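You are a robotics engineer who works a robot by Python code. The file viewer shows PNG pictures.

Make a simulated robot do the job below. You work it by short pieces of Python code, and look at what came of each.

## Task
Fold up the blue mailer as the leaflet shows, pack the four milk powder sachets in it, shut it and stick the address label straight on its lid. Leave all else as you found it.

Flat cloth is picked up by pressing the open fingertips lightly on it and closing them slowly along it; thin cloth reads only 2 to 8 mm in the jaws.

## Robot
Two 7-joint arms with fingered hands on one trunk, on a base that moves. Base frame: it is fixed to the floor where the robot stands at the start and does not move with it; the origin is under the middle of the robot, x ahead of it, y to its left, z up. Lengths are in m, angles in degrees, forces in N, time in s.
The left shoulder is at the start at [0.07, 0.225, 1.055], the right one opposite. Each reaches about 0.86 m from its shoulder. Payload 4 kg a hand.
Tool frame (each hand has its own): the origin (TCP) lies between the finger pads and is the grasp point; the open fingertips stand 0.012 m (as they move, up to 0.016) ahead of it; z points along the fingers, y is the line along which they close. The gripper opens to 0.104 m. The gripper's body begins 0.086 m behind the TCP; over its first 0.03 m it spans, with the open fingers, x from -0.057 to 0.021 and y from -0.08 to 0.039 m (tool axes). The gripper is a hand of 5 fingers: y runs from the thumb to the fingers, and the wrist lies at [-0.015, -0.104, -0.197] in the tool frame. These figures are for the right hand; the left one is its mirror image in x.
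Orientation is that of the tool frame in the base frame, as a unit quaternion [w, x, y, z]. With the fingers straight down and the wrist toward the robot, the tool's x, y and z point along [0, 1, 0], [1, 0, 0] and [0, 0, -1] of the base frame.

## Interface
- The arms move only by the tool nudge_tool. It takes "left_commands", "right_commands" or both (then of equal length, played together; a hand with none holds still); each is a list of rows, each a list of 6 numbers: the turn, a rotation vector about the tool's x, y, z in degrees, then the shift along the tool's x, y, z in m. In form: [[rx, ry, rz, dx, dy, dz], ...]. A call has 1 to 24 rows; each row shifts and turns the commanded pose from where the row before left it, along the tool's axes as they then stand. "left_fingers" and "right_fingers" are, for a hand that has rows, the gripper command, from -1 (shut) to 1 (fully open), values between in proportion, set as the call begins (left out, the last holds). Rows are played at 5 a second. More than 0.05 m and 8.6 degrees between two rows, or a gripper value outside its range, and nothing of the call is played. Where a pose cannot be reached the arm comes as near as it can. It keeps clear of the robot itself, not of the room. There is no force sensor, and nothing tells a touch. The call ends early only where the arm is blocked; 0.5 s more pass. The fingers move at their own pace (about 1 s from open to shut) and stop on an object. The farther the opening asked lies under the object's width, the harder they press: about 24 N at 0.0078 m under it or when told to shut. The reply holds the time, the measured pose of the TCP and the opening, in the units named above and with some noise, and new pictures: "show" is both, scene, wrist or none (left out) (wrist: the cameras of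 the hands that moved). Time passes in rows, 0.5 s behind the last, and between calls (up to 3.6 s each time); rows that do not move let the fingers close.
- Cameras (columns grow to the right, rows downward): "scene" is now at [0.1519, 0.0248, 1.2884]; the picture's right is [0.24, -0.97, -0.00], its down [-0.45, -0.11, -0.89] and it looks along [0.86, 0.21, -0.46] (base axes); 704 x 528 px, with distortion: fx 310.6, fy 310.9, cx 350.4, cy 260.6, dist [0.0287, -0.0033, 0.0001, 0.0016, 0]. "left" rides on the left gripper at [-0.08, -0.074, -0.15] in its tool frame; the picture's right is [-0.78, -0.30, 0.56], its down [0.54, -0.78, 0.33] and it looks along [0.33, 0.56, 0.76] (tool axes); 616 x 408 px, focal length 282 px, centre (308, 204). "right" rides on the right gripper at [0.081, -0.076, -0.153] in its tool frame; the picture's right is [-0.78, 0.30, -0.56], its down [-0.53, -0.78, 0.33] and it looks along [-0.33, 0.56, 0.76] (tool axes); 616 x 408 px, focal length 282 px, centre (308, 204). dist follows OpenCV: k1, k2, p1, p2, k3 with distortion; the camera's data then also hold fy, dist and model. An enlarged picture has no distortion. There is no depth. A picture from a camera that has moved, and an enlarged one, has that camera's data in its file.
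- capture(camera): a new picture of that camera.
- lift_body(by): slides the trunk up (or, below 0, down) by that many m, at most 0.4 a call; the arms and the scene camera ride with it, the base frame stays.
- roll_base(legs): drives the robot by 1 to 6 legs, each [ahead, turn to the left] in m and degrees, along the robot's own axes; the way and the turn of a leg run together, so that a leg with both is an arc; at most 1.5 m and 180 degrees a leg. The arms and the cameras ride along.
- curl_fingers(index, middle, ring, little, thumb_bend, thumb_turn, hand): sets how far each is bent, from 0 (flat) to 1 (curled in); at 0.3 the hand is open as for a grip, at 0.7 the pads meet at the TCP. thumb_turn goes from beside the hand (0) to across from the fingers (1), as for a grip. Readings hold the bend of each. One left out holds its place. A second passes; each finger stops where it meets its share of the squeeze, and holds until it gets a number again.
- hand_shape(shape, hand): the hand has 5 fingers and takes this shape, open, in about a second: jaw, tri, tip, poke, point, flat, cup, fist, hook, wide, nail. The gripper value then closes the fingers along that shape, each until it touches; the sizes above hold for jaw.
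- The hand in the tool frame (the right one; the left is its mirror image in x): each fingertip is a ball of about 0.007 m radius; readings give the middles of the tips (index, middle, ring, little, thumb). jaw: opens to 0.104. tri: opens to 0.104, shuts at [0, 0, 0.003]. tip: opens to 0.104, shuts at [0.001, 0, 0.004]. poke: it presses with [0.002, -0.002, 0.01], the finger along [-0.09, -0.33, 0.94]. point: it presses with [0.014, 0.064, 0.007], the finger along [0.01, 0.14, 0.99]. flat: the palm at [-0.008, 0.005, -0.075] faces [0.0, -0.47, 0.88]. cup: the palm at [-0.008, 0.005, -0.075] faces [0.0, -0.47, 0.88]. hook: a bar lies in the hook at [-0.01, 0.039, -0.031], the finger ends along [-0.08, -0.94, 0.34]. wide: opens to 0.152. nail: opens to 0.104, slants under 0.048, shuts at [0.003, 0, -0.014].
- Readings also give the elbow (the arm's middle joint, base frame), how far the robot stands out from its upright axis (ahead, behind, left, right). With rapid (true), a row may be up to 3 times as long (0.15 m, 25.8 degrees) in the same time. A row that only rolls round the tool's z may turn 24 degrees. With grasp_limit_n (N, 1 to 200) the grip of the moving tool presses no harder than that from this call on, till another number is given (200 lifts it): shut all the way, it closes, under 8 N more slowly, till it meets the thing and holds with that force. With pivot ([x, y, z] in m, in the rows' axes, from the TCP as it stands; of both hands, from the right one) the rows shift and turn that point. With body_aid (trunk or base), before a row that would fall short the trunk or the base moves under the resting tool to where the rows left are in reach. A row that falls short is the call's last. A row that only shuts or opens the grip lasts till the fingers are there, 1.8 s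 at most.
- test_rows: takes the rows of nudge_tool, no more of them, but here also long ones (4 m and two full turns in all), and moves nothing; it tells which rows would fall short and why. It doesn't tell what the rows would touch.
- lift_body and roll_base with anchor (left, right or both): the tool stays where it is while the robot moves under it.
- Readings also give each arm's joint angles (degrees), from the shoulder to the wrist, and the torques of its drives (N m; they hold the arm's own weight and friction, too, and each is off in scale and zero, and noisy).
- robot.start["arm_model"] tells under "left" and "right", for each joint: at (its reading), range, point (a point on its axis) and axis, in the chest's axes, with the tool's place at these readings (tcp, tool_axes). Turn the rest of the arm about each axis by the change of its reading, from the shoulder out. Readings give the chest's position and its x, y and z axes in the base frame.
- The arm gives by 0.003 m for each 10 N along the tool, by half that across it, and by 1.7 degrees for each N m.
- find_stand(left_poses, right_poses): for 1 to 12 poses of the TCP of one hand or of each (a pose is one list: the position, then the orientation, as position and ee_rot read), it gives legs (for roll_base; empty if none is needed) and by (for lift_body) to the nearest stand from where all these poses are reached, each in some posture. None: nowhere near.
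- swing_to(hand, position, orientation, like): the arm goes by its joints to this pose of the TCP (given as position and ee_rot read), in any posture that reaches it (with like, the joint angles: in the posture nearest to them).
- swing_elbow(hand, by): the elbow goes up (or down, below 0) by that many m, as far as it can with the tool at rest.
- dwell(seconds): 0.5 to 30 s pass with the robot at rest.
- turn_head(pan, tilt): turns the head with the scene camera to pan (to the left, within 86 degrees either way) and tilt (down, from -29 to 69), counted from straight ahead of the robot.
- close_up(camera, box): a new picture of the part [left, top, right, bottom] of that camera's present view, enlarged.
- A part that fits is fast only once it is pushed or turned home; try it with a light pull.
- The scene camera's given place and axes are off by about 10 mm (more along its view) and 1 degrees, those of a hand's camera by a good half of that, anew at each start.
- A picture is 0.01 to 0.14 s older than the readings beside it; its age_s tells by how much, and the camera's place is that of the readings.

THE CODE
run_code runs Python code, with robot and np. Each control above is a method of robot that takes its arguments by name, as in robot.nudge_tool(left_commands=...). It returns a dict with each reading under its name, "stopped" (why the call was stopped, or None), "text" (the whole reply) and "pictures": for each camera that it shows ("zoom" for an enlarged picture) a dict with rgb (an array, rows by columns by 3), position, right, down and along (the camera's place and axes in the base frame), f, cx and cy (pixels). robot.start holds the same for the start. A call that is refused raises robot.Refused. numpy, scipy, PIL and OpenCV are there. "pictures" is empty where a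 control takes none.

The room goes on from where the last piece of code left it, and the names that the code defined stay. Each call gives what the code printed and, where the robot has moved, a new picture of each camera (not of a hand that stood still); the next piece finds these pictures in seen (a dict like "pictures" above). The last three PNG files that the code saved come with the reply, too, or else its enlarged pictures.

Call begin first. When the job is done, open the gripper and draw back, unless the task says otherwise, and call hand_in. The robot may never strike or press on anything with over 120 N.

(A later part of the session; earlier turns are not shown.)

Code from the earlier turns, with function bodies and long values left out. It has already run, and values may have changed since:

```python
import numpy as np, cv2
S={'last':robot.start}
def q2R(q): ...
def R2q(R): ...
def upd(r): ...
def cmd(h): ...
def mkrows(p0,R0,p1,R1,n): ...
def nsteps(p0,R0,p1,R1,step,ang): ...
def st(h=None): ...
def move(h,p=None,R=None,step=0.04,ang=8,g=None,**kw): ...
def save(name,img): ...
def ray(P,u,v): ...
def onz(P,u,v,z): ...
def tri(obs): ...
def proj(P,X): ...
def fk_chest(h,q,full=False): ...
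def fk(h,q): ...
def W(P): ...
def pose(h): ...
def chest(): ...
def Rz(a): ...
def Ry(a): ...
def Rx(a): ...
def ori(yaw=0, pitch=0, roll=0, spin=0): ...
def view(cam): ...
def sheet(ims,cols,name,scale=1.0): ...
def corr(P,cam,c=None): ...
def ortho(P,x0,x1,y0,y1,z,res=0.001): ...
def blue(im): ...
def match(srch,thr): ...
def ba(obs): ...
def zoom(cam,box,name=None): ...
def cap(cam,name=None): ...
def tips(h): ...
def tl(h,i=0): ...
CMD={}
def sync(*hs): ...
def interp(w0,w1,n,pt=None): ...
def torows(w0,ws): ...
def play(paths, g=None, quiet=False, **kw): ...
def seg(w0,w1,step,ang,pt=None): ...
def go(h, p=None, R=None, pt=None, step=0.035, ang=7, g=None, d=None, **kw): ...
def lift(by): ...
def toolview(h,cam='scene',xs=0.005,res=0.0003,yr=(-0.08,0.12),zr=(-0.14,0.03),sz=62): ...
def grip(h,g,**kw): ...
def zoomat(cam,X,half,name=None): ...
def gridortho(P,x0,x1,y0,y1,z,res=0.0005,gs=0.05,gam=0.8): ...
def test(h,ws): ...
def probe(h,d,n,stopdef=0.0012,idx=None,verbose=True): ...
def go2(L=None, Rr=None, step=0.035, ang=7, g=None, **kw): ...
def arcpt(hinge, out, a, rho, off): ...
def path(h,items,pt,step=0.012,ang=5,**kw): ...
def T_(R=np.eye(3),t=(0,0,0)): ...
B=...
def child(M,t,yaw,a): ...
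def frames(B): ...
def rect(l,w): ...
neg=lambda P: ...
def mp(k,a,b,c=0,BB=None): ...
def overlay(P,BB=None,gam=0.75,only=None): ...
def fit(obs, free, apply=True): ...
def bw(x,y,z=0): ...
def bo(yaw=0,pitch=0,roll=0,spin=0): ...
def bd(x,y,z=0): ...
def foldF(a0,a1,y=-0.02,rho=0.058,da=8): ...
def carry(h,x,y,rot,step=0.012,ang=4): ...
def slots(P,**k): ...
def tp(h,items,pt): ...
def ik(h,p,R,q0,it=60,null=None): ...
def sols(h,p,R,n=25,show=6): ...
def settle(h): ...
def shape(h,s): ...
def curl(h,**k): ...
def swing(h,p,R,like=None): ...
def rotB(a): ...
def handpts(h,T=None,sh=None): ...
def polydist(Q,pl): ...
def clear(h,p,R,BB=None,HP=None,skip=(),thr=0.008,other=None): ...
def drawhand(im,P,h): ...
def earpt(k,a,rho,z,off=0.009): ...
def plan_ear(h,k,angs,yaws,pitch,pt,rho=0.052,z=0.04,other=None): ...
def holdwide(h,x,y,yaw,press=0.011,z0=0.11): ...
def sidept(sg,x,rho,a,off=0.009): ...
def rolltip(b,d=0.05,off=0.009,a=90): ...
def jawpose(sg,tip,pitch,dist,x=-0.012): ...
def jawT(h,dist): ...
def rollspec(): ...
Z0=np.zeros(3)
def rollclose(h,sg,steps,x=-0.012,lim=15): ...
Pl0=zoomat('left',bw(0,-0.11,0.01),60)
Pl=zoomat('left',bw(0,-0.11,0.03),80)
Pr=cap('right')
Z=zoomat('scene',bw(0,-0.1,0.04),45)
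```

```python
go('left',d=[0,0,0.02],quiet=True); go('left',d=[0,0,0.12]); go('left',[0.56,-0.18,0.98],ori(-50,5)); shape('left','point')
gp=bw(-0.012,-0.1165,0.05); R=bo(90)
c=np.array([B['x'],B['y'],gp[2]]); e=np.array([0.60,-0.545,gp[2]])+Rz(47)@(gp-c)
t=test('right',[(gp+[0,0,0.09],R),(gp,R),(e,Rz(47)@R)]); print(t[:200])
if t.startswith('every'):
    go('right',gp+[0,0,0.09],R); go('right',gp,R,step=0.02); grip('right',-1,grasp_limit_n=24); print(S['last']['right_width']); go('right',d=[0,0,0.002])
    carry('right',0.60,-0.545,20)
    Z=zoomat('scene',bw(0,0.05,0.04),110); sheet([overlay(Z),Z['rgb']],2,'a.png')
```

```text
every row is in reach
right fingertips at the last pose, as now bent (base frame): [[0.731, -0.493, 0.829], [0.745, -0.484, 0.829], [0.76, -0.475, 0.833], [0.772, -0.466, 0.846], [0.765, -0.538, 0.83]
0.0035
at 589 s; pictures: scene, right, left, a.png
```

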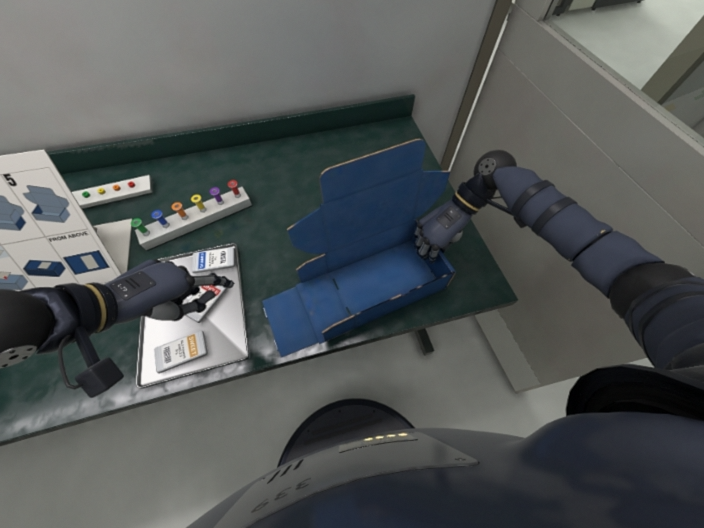

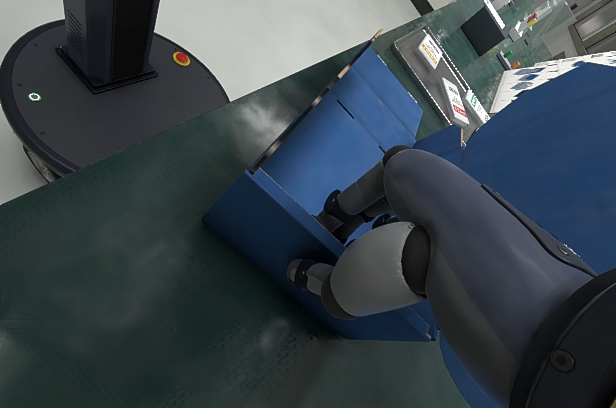

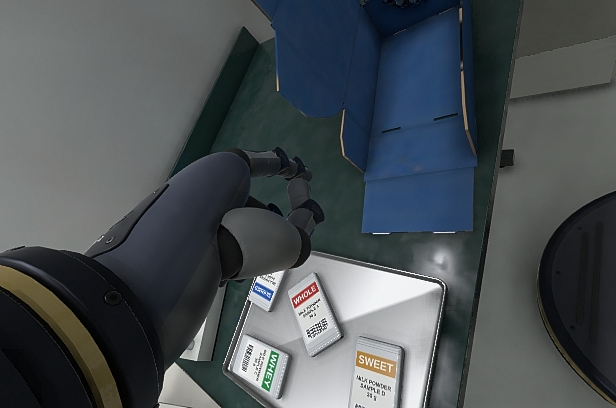

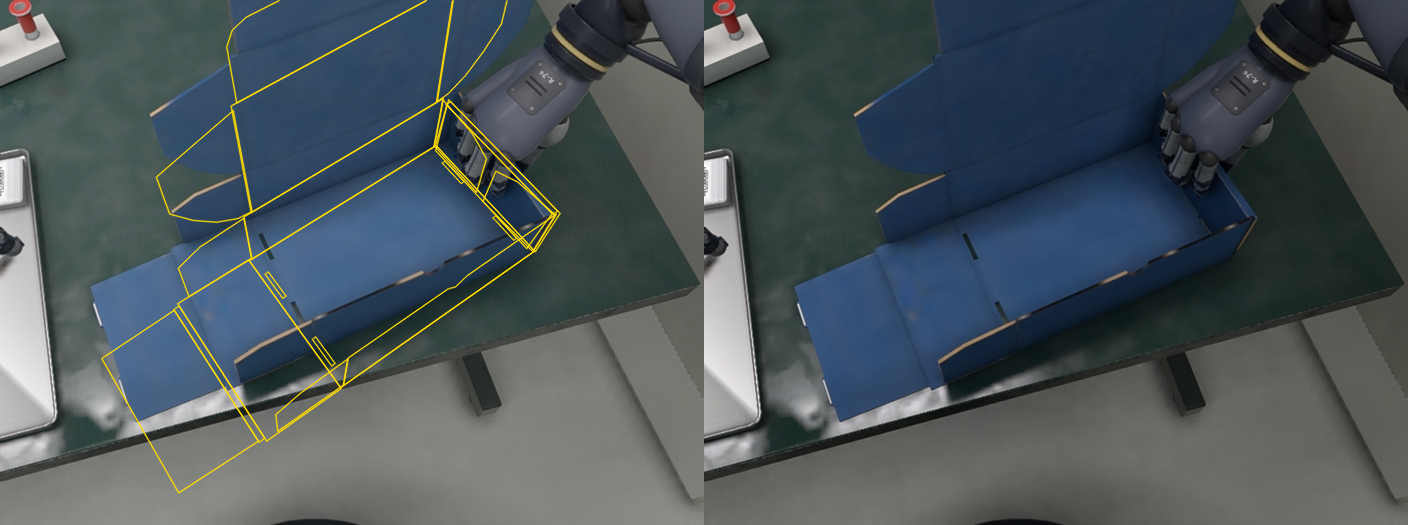

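```python
B.update(rot=9,x=0.62,y=-0.545)
fit(slots(Z,LB=(266,246),LF=(297,311))+[(Z,'iL',0.079,-0.071,91,287),(Z,'iL',0.079,0.071,137,421)],['x','y','rot'])
carry('right',B['x']-0.05,B['y']+0.005,B['rot']+3); go('right',d=[0,0,-0.002]); grip('right',-0.2,quiet=True); go('right',d=[0,0,0.11],step=0.02)
upd(robot.roll_base(legs=[[-0.06,0]],anchor='both')); sync(); print(chest()[0])
Z=zoomat('scene',bw(0,0.05,0.04),95); sheet([overlay(Z),Z['rgb']],2,'a.png')
```

```text
{'x': 0.625, 'y': -0.5441, 'rot': 10.4365} res mm [-1.  -1.8  2.1  2.1 -1.3 -0.5  0.2 -0.1]
[ 0.1238 -0.3645  1.291 ]
at 596 s; pictures: scene, right, a.png
```

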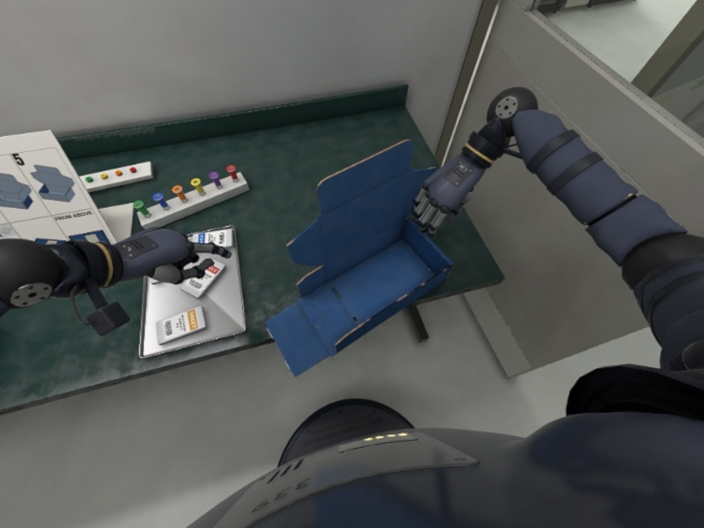

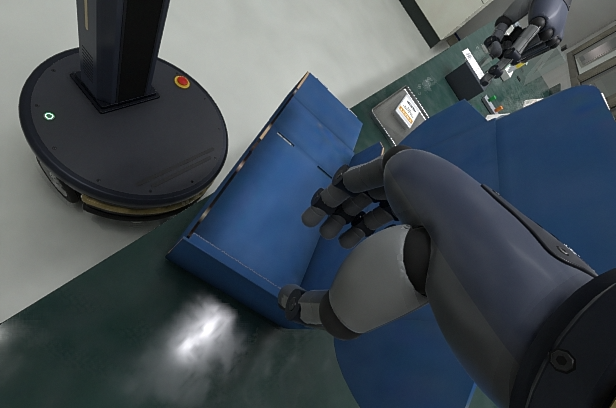

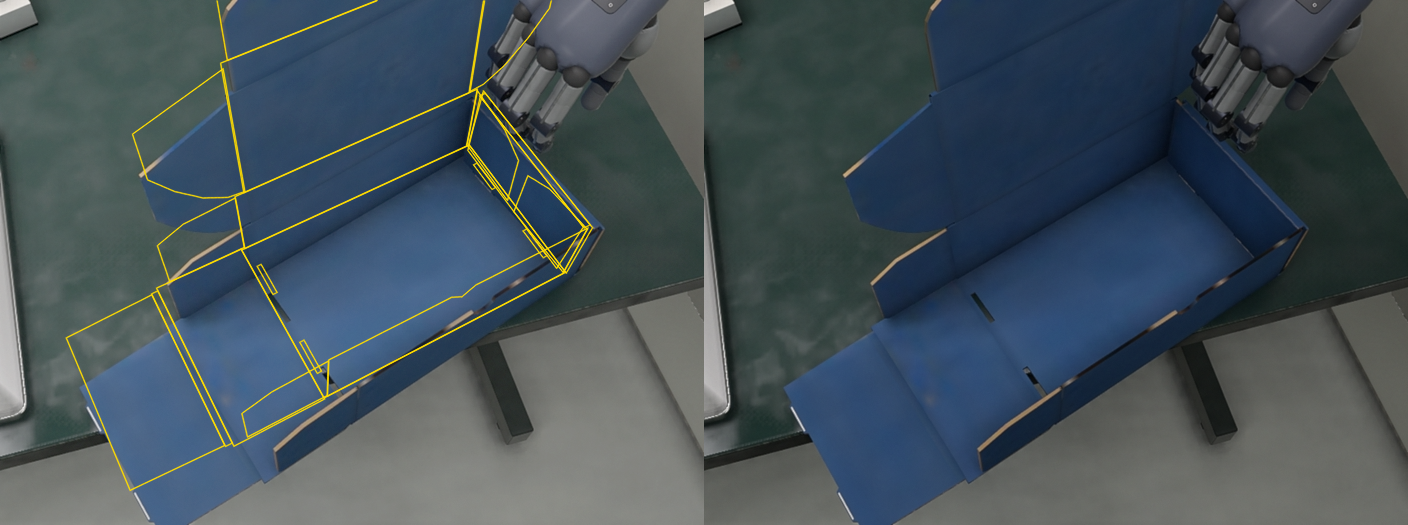

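```python
B.update(rot=19,x=0.56,y=-0.55); Pr=corr(W(seen['right']),'right')
fit(slots(Z,LB=(278,307))+[(Z,'iL',0.079,-0.071,81,385),(Z,'sL',0.0815,0.078,265,483),(Z,'sL',0.0815,-0.078,170,326),(Z,'base',0.076,-0.1115,465,156)],['x','y','rot'])
fit([(Z,'eKL',0.072,-0.062,169,283),(Z,'wL',0.072,-0.116,141,176),(Z,'K',0.081,0.118,241,230)],['K','lid'])
fit([(Z,'eFL',0.072,0.062,274,451),(Z,'F',0.081,-0.118,355,390)],['F'])
shape('right','wide'); grip('right',0.72); settle('right'); print(S['last']['right_fingertips'])
for yaw in (66,76): print(clear('right',bw(-0.004,-0.032,0.001),bo(yaw),thr=0.008,skip=['table','base']),bw(-0.004,-0.032)+bo(yaw)@tl('right',4))
print(test('right',[(bw(-0.004,-0.032,0.13),bo(72)),(bw(-0.004,-0.032,-0.015),bo(72))])[:100])
save('a.png',overlay(Z))
```

```text
{'x': 0.5566, 'y': -0.5457, 'rot': 18.4958} res mm [ 2.6 -0.2  0.3 -0.3  0.4 -0.8 -0.8 -0.7 -2.6  2.7]
{'K': 85.5876, 'lid': -1.2761} res mm [ 0.6 -0.   1.9 -1.3  3.4 -2.7]
{'F': 90.8144} res mm [ 0.8 -0.9  2.8 -1.7]
[[0.0061, 0.0724, -0.006], [-0.011, 0.0736, -0.0042], [-0.0278, 0.0734, -0.0076], [-0.0423, 0.0696, -0.0285], [-0.0005, -0.0723, -0.0062]]
['iR-t3 8', 'table-m3 0'] [ 0.5565 -0.6493  0.7882]
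['eFR-t3 5', 'iR-t3 4', 'table-m3 0'] [ 0.5691 -0.6494  0.7882]
every row is in reach
right fingertips at the last pose, as now bent (base frame): [[0.648, -0.378,
at 601 s; pictures: scene, right, a.png
```

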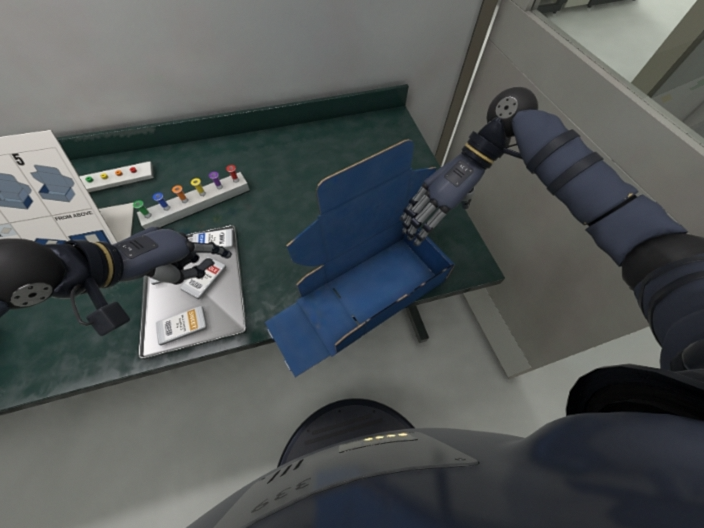

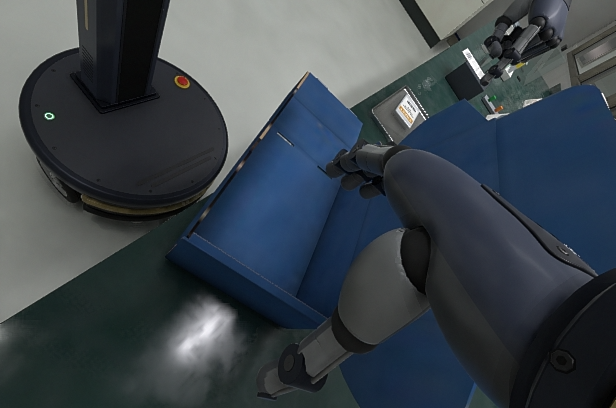

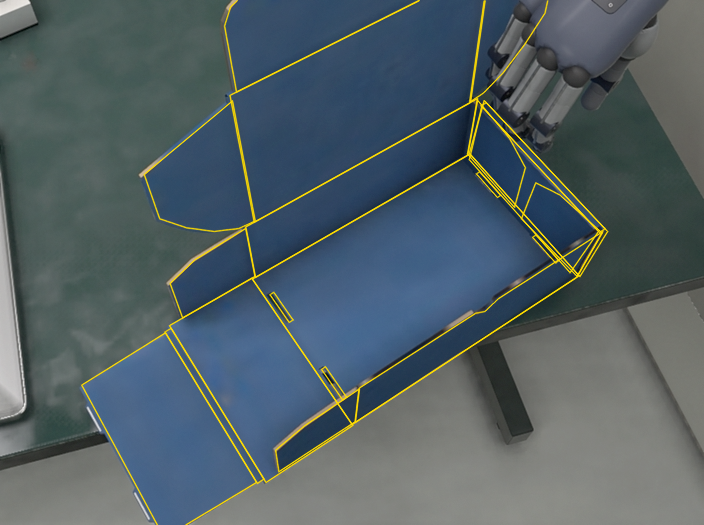

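```python
holdwide('right',-0.006,-0.029,64,z0=0.125); OR=(pose('right'),handpts('right'))
settle('left'); PL=tl('left'); print(PL)
angs=[-12,5,22,40,60,80,100,120,135]
itF=plan_ear('left','eFL',angs,[-65,-65,-66,-68,-72,-78,-84,-90,-96],10,PL,z=0.025,other=OR)
pre=[(bw(-0.11,0.27,0.10),bo(-65,10)),(itF[0][0]+bd(-0.01,0.03,0.01),itF[0][1])]
t=tp('left',pre+itF,PL); print(t[:200]); st('left')
```

```text
hold ['table-m3 3']
[0.7897 0.7896 0.7917 0.8128 0.7888] [0.0018 0.0005 0.0092] [2.92, 6.68, -1.41, 1.05]
[-0.0141  0.0628 -0.0002]
-12 -65 []
5 -65 ['eFL-i2 2']
22 -66 ['eFL-i2 3']
40 -68 ['eFL-i2 4']
60 -72 ['eFL-i2 5']
80 -78 ['eFL-i2 6']
100 -84 ['eFL-i2 6']
120 -90 ['eFL-i2 5']
135 -96 ['eFL-i2 5']
every row is in reach
left fingertips at the last pose, as now bent (base frame): [[0.584, -0.359, 0.806], [0.574, -0.278, 0.85], [0.586, -0.269, 0.856], [0.596, -0.263, 0.86], [0.566, -0.329, 0.827]]
left p [ 0.5588 -0.1774  0.9802] x [0.77 0.64 0.  ] y [ 0.64 -0.76  0.09] z [ 0.06 -0.07 -1.  ] w 0.0959 q [55.3, 70.0, -76.1, 125.1, 64.0, -39.6, 8.2]
at 605 s; pictures: scene, right
```

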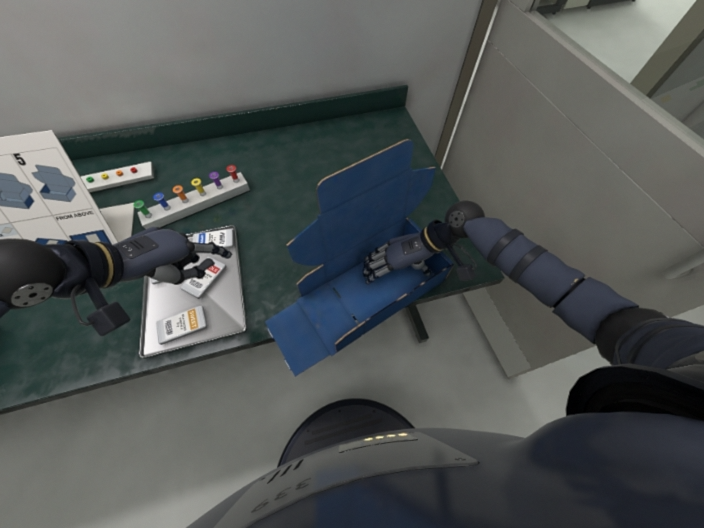

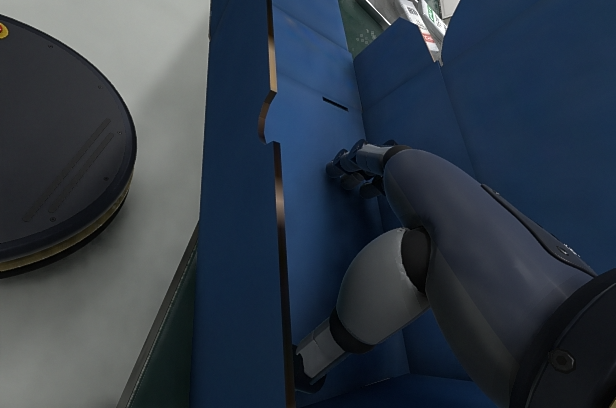

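```python
ok=path('left',pre+itF[:1],PL,step=0.025); ok=ok and path('left',itF[1:5],PL,step=0.008)
B['eFL']=60; Z=zoomat('scene',bw(0,0.08,0.05),80); Pr=cap('right'); sheet([overlay(Z),overlay(Pr)],2,'a.png')
```

```text
at 613 s; pictures: scene, left, a.png
```

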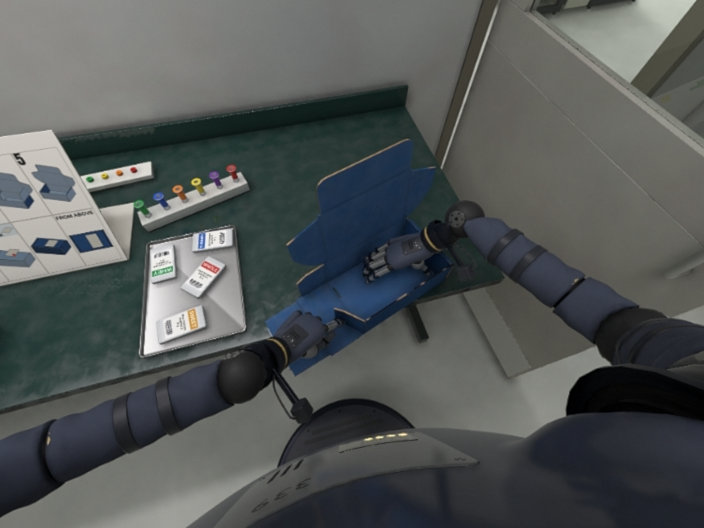

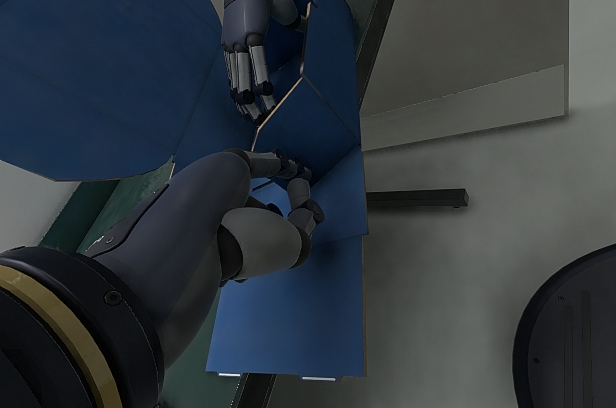

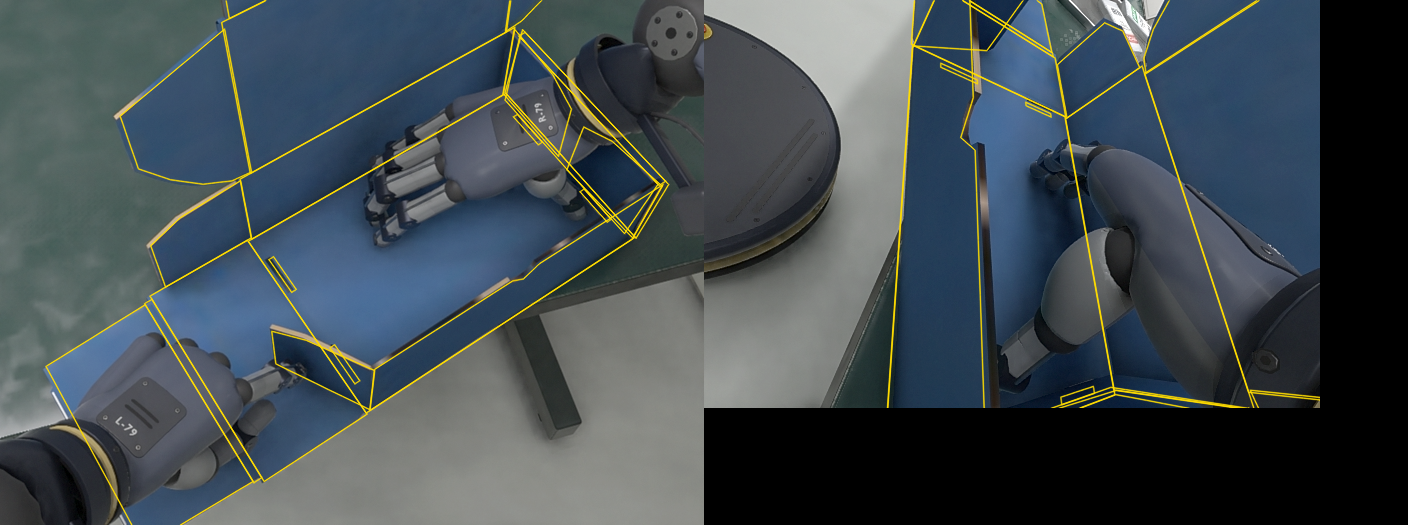

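```python
path('left',itF[5:],PL,step=0.008); robot.dwell(seconds=1); path('left',itF[-2:3:-1],PL,step=0.012); robot.dwell(seconds=1)
B['eFL']=92; Z=zoomat('scene',bw(0,0.08,0.05),70); Pr=cap('left'); sheet([overlay(Z),overlay(Pr)],2,'a.png')
angs=[-18,0,20,40,60,80,100,120,135]
itK=plan_ear('left','eKL',angs,[-104,-104,-102,-98,-92,-82,-72,-62,-56],14,PL,z=0.030,other=OR)
preK=[(bw(-0.02,0.225,0.04),bo(-85,12)),(bw(0.105,0.22,0.04),bo(-100,12))]
HL=handpts('left')
for p,R in preK+itK[:1]:
    X=p-R@PL+HL[0]@R.T; m=X[:,1]>-0.215; print(clear('left',p-R@PL,R),'lowest over tray',(X[m,2]-HL[1][m]).min())
print(tp('left',preK+itK,PL)[:250])
```

```text
-18 -104 []
0 -104 ['eKL-i2 2']
20 -102 ['eKL-i2 4']
40 -98 ['eKL-i2 6']
60 -92 ['eKL-i2 7']
80 -82 ['eKL-i2 7']
100 -72 ['eKL-i2 8']
120 -62 ['eKL-i2 8']
135 -56 ['eFL-t2 3', 'eKL-i2 7']
[] lowest over tray 0.8958348944096615
[] lowest over tray 0.8574021874944133
[] lowest over tray 0.8783258887043929
every row is in reach
left fingertips at the last pose, as now bent (base frame): [[0.645, -0.324, 0.815], [0.581, -0.268, 0.853], [0.584, -0.253, 0.858], [0.588, -0.241, 0.862], [0.609, -0.312, 0.833]]
at 620 s; pictures: scene, a.png
```

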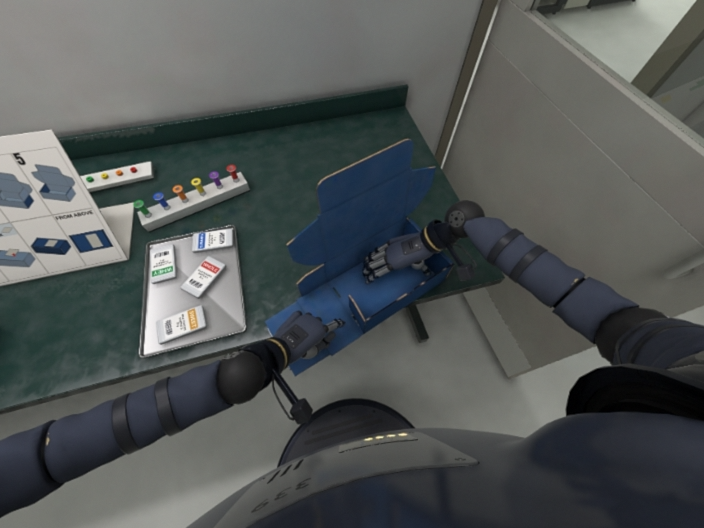

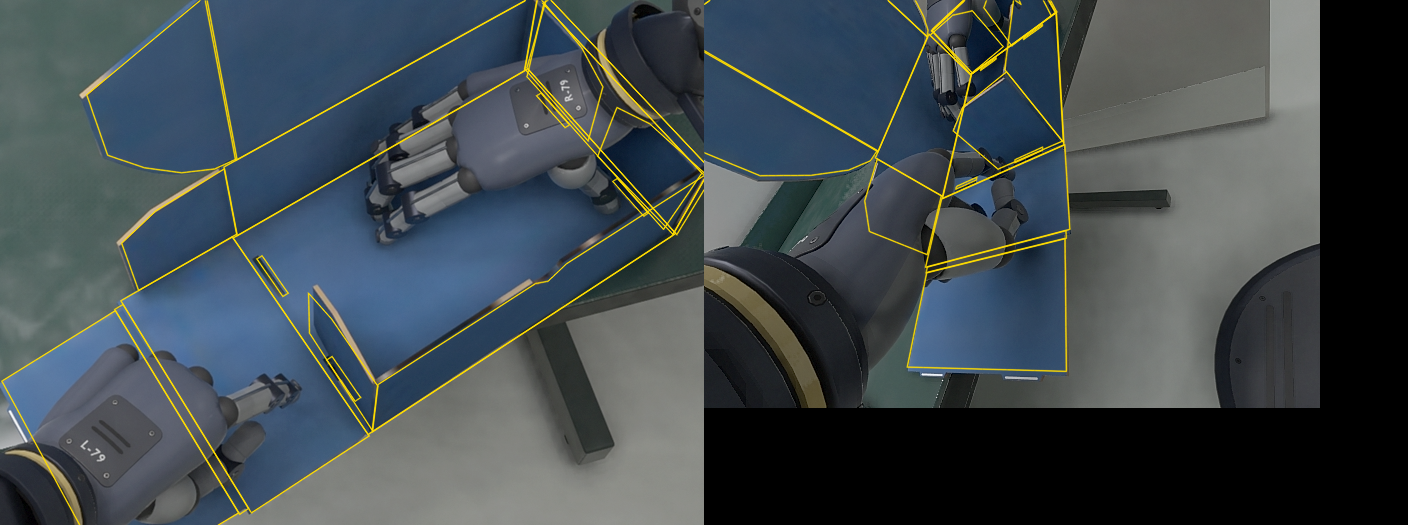

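```python
B['eFL']=97
itK[-1]=(earpt('eKL',132,0.052,0.03),bo(-58,14))
ok=path('left',preK+itK[:1],PL,step=0.02)
if ok:
    path('left',itK[1:],PL,step=0.008); robot.dwell(seconds=1)
    path('left',itK[-2:3:-1],PL,step=0.012); robot.dwell(seconds=1)
    B['eKL']=92; Z=zoomat('scene',bw(0,0.08,0.05),70); Pl=cap('left'); sheet([overlay(Z),overlay(Pl)],2,'a.png'); st('left')
spec=[(-0.035,0.141,-11,-70,45),(-0.035,0.141,0,-70,45),(-0.035,0.141,10,-70,45),(-0.033,0.138,20,-72,44),(-0.02,0.125,31,-76,42),(-0.005,0.10,41,-82,40),(0,0.068,50,-86,36),(0,0.068,62,-88,32),(0,0.068,74,-90,28),(0,0.068,84,-90,25),(0,0.068,91,-90,23)]
itS=[(sidept(1,x,r,a),bo(y,p)) for x,r,a,y,p in spec]
for (p,R),s in zip(itS,spec):
    X=p-R@PL+HL[0]@R.T; m=(X[:,1]+HL[1]>-0.21)&(X[:,0]+HL[1]>0.515); print(s,p,clear('left',p-R@PL,R,dict(B,sL=max(0,s[2])),skip=['i3'],other=OR),(X[m,2]-HL[1][m]).min() if m.any() else None)
p0=itS[0][0]; pre=[(bw(-0.03,0.25,0.06),bo(-75,20)),(p0+[-0.05,0.04,0.09],bo(-70,30)),(p0+[-0.05,0.04,0],bo(-70,45))]
t=tp('left',pre+itS,PL); print(t[:250])
```

```text
left p [ 0.5414 -0.3275  0.7991] x [ 0.96  0.29 -0.  ] y [ 0.28 -0.93  0.25] z [ 0.07 -0.24 -0.97] w 0.0963 q [63.5, 37.4, -117.1, 95.5, 21.2, -1.3, 38.1]
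(-0.035, 0.141, -11, -70, 45) [ 0.4416 -0.3124  0.7463] ['iL-i1 5'] None
(-0.035, 0.141, 0, -70, 45) [ 0.4403 -0.3083  0.773 ] ['iL-i2 -8'] None
(-0.035, 0.141, 10, -70, 45) [ 0.4405 -0.3089  0.7976] ['iL-i2 -7'] None
(-0.033, 0.138, 20, -72, 44) [ 0.4448 -0.3155  0.8207] ['iL-i2 -7'] None
(-0.02, 0.125, 31, -76, 42) [ 0.4638 -0.3313  0.8387] ['iL-i1 -3'] None
(-0.005, 0.1, 41, -82, 40) [ 0.4876 -0.3554  0.8408] ['iL-i2 1'] None
(0, 0.068, 50, -86, 36) [ 0.5021 -0.383   0.8283] ['sL-i2 3', 'rL-i2 2', 'iL-i2 2'] None
(0, 0.068, 62, -88, 32) [ 0.5056 -0.3931  0.8378] ['sL-i2 5', 'rL-i2 4', 'iL-i2 5'] None
(0, 0.068, 74, -90, 28) [ 0.5095 -0.405   0.8449] ['sL-i2 7', 'rL-i2 7', 'iL-i2 7'] 0.8711508808734615
(0, 0.068, 84, -90, 25) [ 0.5131 -0.4157  0.8487] [] 0.8843931759533752
(0, 0.068, 91, -90, 23) [ 0.5157 -0.4235  0.8501] [] 0.8920301532125174
every row is in reach
left fingertips at the last pose, as now bent (base frame): [[0.592, -0.307, 0.849], [0.569, -0.221, 0.875], [0.58, -0.209, 0.879], [0.589, -0.201, 0.883], [0.568, -0.274, 0.861]]
at 633 s; pictures: scene, left, a.png
```

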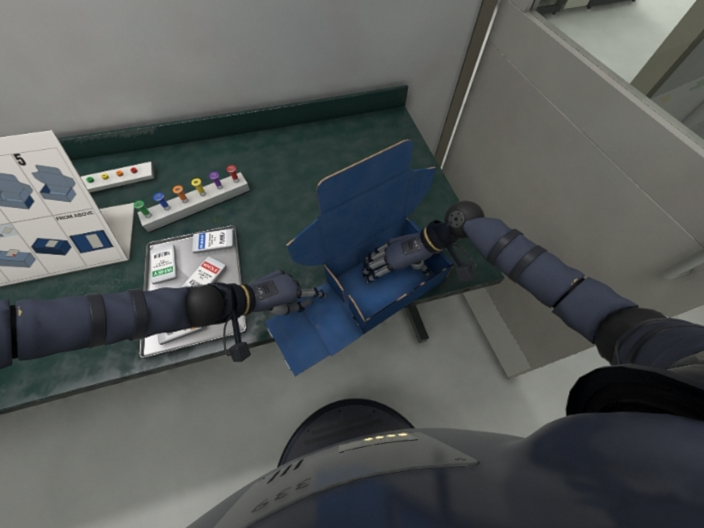

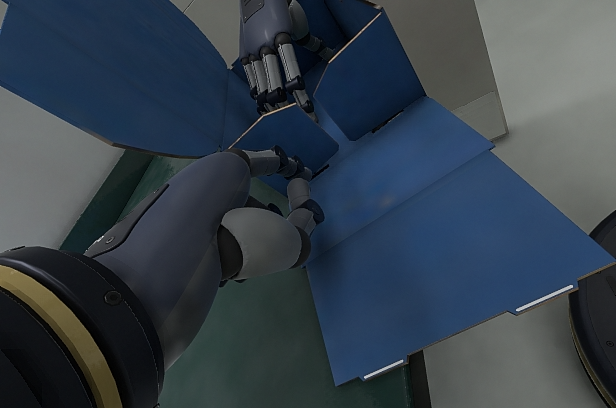

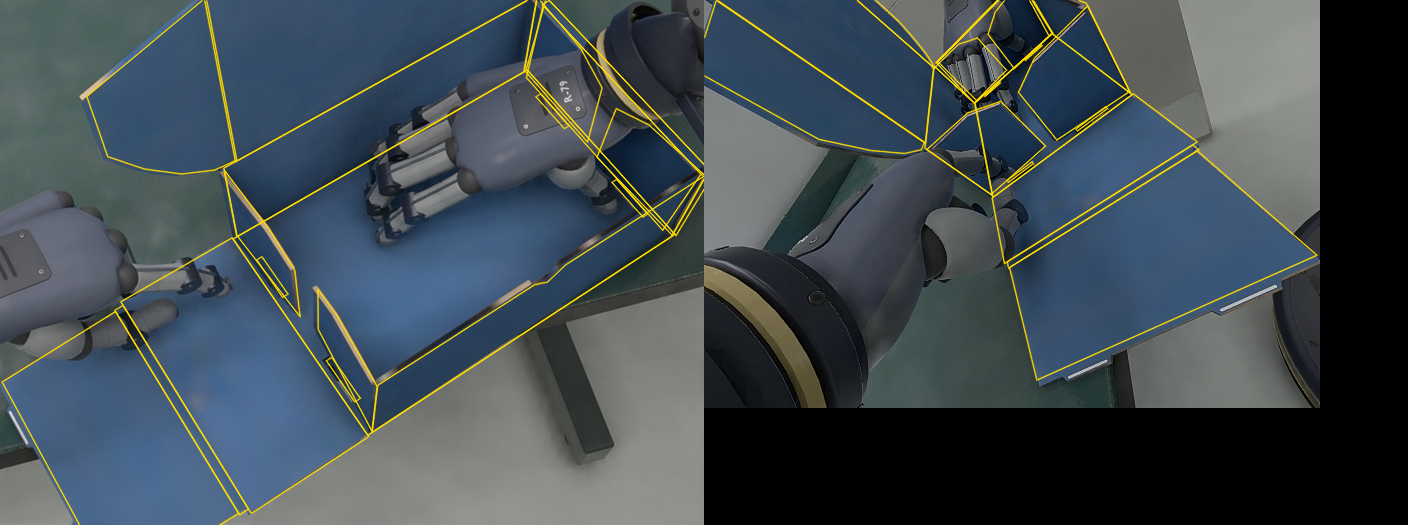

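```python
ok=path('left',pre+itS[:1],PL,step=0.02); ok=ok and path('left',itS[1:7],PL,step=0.008)
B['sL']=50; Z=zoomat('scene',bw(0,0.1,0.06),80); Pr=cap('right'); ims=[overlay(Z),overlay(Pr)]
sheet(ims,2,'a.png')
```

```text
at 643 s; pictures: scene, left, a.png
```

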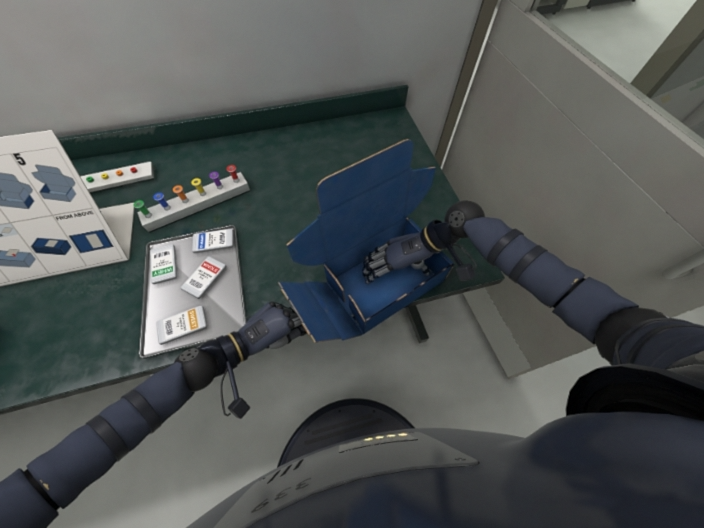

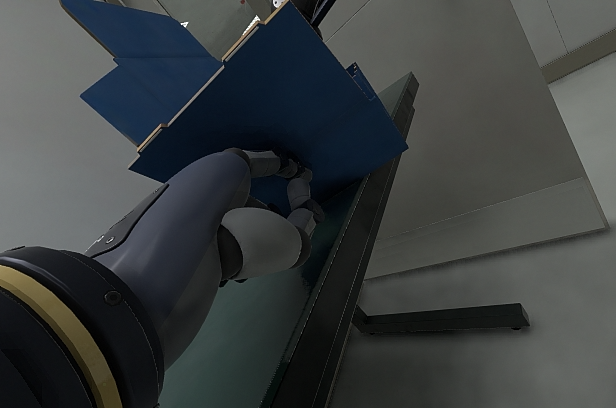

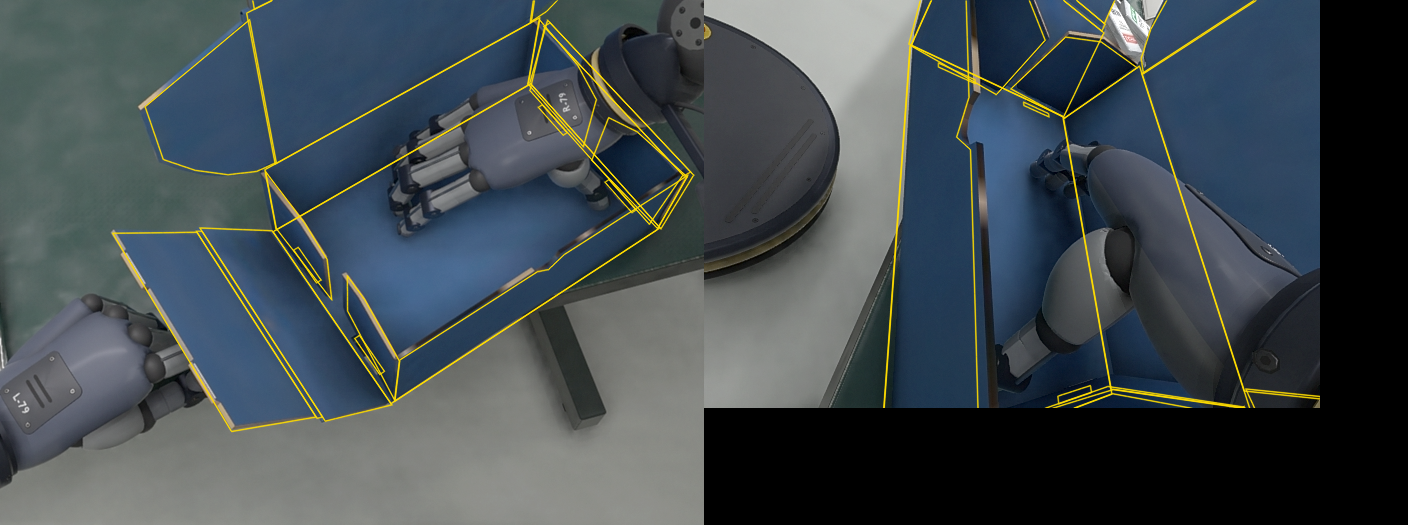

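```python
path('left',itS[7:],PL,step=0.006); robot.dwell(seconds=2)
B['sL']=90; Z=zoomat('scene',bw(0,0.1,0.06),70); Pr=cap('right'); ims=[overlay(Z),overlay(Pr)]
path('left',itS[-2:5:-1],PL,step=0.012); go('left',d=bd(0,0.02,0)); go('left',d=bd(0,0.05,0.06)); B['sL']=60
shape('left','jaw'); grip('left',0.1); settle('left'); print(S['last']['left_fingertips'])
wsL=[jawpose(1,rolltip(b,a=a),pit,0.072) for a,b,pit in rollspec()]; HJ=handpts('left')
for (p,R),(a,b,pit) in zip(wsL,rollspec()):
    X=p+HJ[0]@R.T; m=(X[:,1]+HJ[1]>-0.21)&(X[:,0]+HJ[1]>0.515)
    print(a,b,clear('left',p,R,dict(B,sL=max(a,60),rL=b/2,iL=b/2),HJ,skip=['i3','m3','r3'],other=OR,thr=0.004),(X[m,2]-HJ[1][m]).min() if m.any() else None)
print(clear('right',*pose('right'),dict(B,sL=90,rL=60,iL=60),thr=0.012,skip=['base','table']),clear('right',*pose('right'),dict(B,sL=90,rL=52,iL=52),thr=0.012,skip=['base','table']))
t=test('left',[(wsL[0][0]+bd(0,0.03,0),wsL[0][1])]+wsL); print(t[:200])
Z=zoomat('scene',bw(0,0.1,0.06),70); Pr=cap('right'); sheet(ims+[overlay(Z),overlay(Pr)],2,'a.png')
```

```text
[[-0.0056, 0.0361, 0.0028], [0.0111, 0.0365, 0.0037], [0.028, 0.0365, -0.0002], [0.0432, 0.0373, -0.0132], [0.0004, -0.0358, 0.0031]]
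54 0 [] None
63 0 ['iL-m2 -9'] None
72 0 ['iL-m2 -7'] None
81 0 ['iL-m2 -5'] None
90 0 ['iL-m2 -4'] None
90 15 ['iL-m2 -0'] None
90 30 ['iL-m2 3'] None
90 45 [] None
90 60 [] None
90 75 [] None
90 90 ['sL-t3 1'] None
90 101 ['sL-t3 3'] None
90 112 [] None
['K-l3 7', 'iL-m2 4', 'table-t3 -0'] ['K-l3 7', 'iL-m1 4', 'table-t3 -0']
every row is in reach
left fingertips at the last pose, as now bent (base frame): [[0.609, -0.37, 0.855], [0.623, -0.361, 0.855], [0.636, -0.352, 0.859], [0.65, -0.343, 0.872], [0.578, -0.307, 0.838]]
at 656 s; pictures: scene, left, a.png
```

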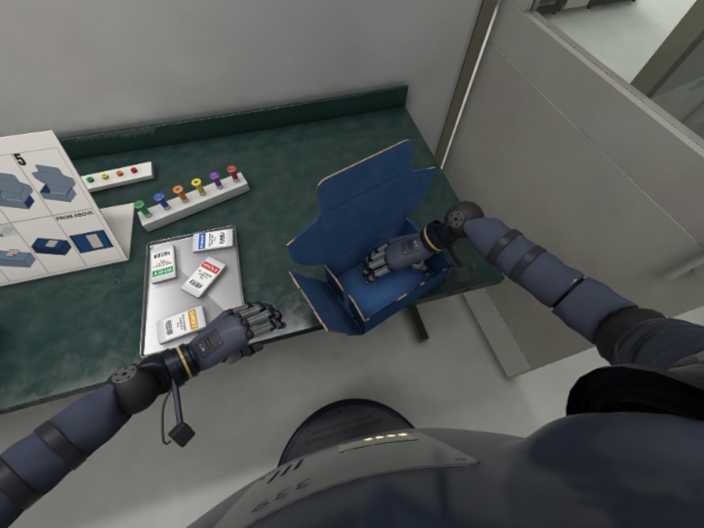

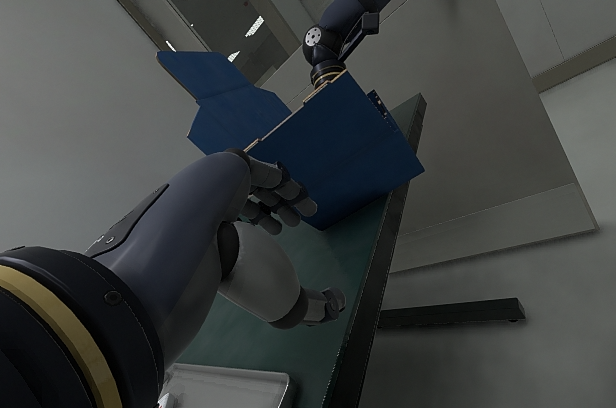

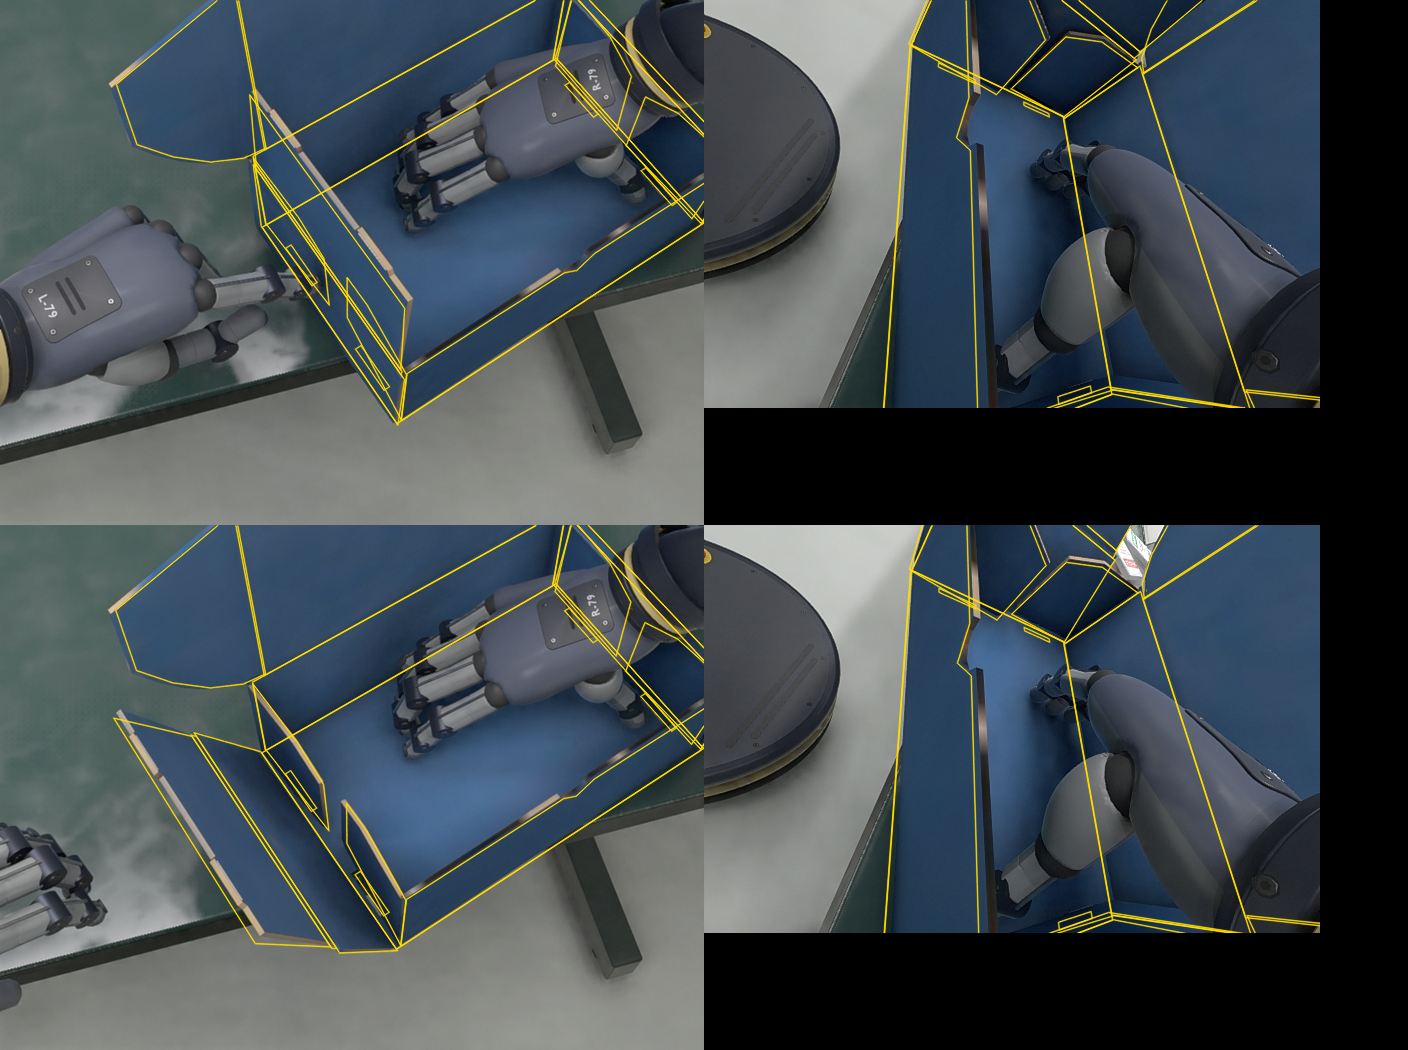

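```python
c=bw(0.0015,0); B.update(x=c[0],y=c[1])
go('right',d=[0,0,0.02],quiet=True); grip('right',0.52); settle('right'); print(S['last']['right_fingertips'])
holdwide('right',-0.006,-0.037,64,z0=0.018); OR=(pose('right'),handpts('right'))
print(clear('right',*pose('right'),dict(B,sL=90,rL=60,iL=60),thr=0.015,skip=['base','table']),clear('right',*pose('right'),dict(B,sL=90,rL=52,iL=52),thr=0.015,skip=['base','table']))
wsL=[jawpose(1,rolltip(b,a=a),pit,0.072) for a,b,pit in rollspec()]
go('left',wsL[0][0]+bd(0,0.025,0),wsL[0][1]); path('left',wsL[:10],Z0,step=0.007)
B.update(sL=90,rL=37,iL=37); Z=zoomat('scene',bw(0,0.1,0.06),60); Pr=cap('right'); Pl=cap('left'); sheet([overlay(Z),Z['rgb'],overlay(Pr),overlay(Pl)],2,'a.png')
```

```text
[[0.0053, 0.0637, 0.0], [-0.0112, 0.0645, 0.0014], [-0.0282, 0.0661, -0.0035], [-0.0432, 0.062, -0.0222], [-0.0003, -0.0654, -0.0013]]
hold ['table-m3 4']
[0.7911 0.7915 0.795  0.8137 0.7904] [0.001  0.0018 0.0109] [3.25, 7.81, -0.88, 0.94]
['K-l3 10', 'eFR-t3 12', 'iR-t3 11', 'table-t3 2'] ['K-l3 10', 'eFR-t3 12', 'iL-m1 11', 'iR-t3 11', 'table-t3 2']
at 669 s; pictures: scene, right, left, a.png
```

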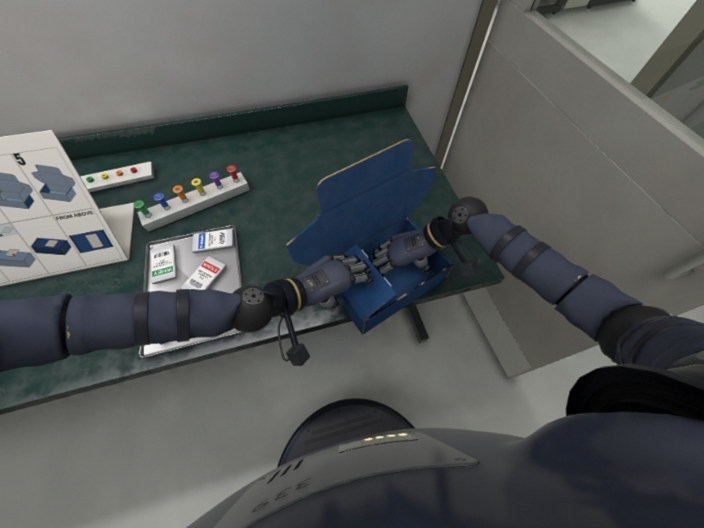

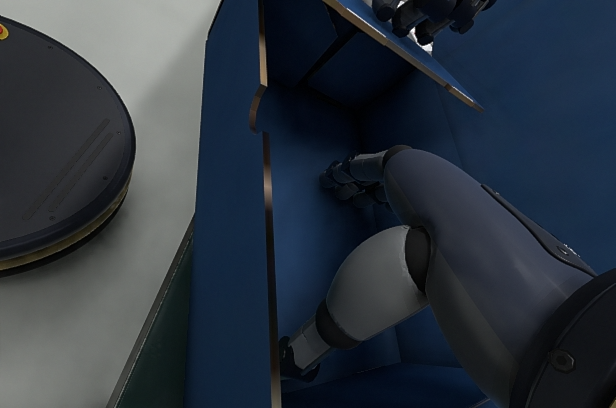

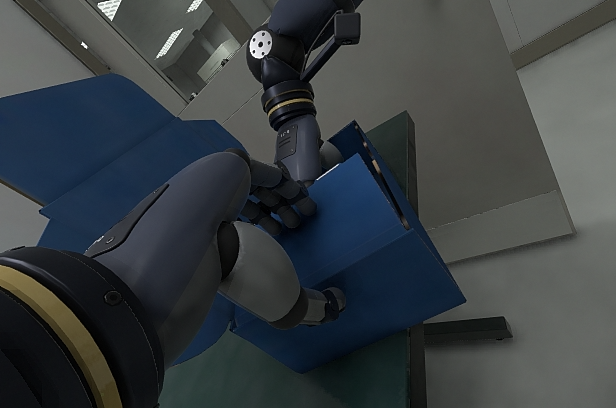

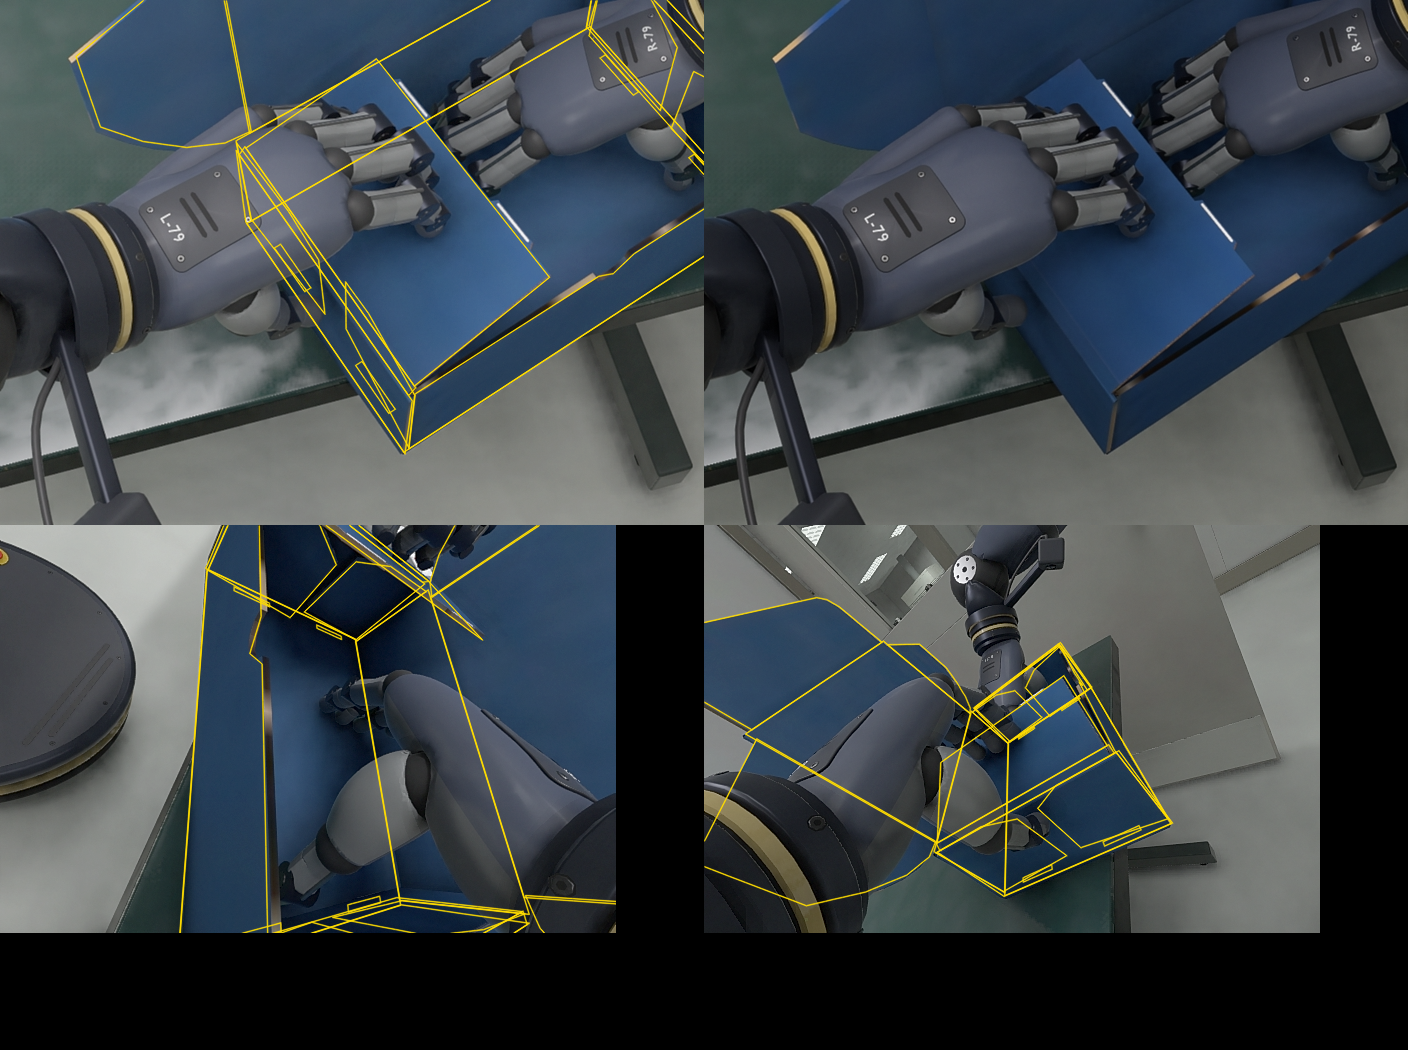

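```python
path('left',wsL[10:],Z0,step=0.005); print(pose('left')[0]-CMD['left'][0],S['last']['left_fingertips'])
B.update(rL=56,iL=56); Z=zoomat('scene',bw(0,0.1,0.06),55); Pr=cap('right'); sheet([overlay(Z),Z['rgb'],overlay(Pr)],2,'a.png')
```

```text
[-0.0006  0.0011  0.0003] [[-0.006, 0.0361, 0.0041], [0.0111, 0.0364, 0.0039], [0.028, 0.0365, -0.0002], [0.0432, 0.0373, -0.0132], [0.0004, -0.0358, 0.0031]]
at 671 s; pictures: scene, left, a.png
```

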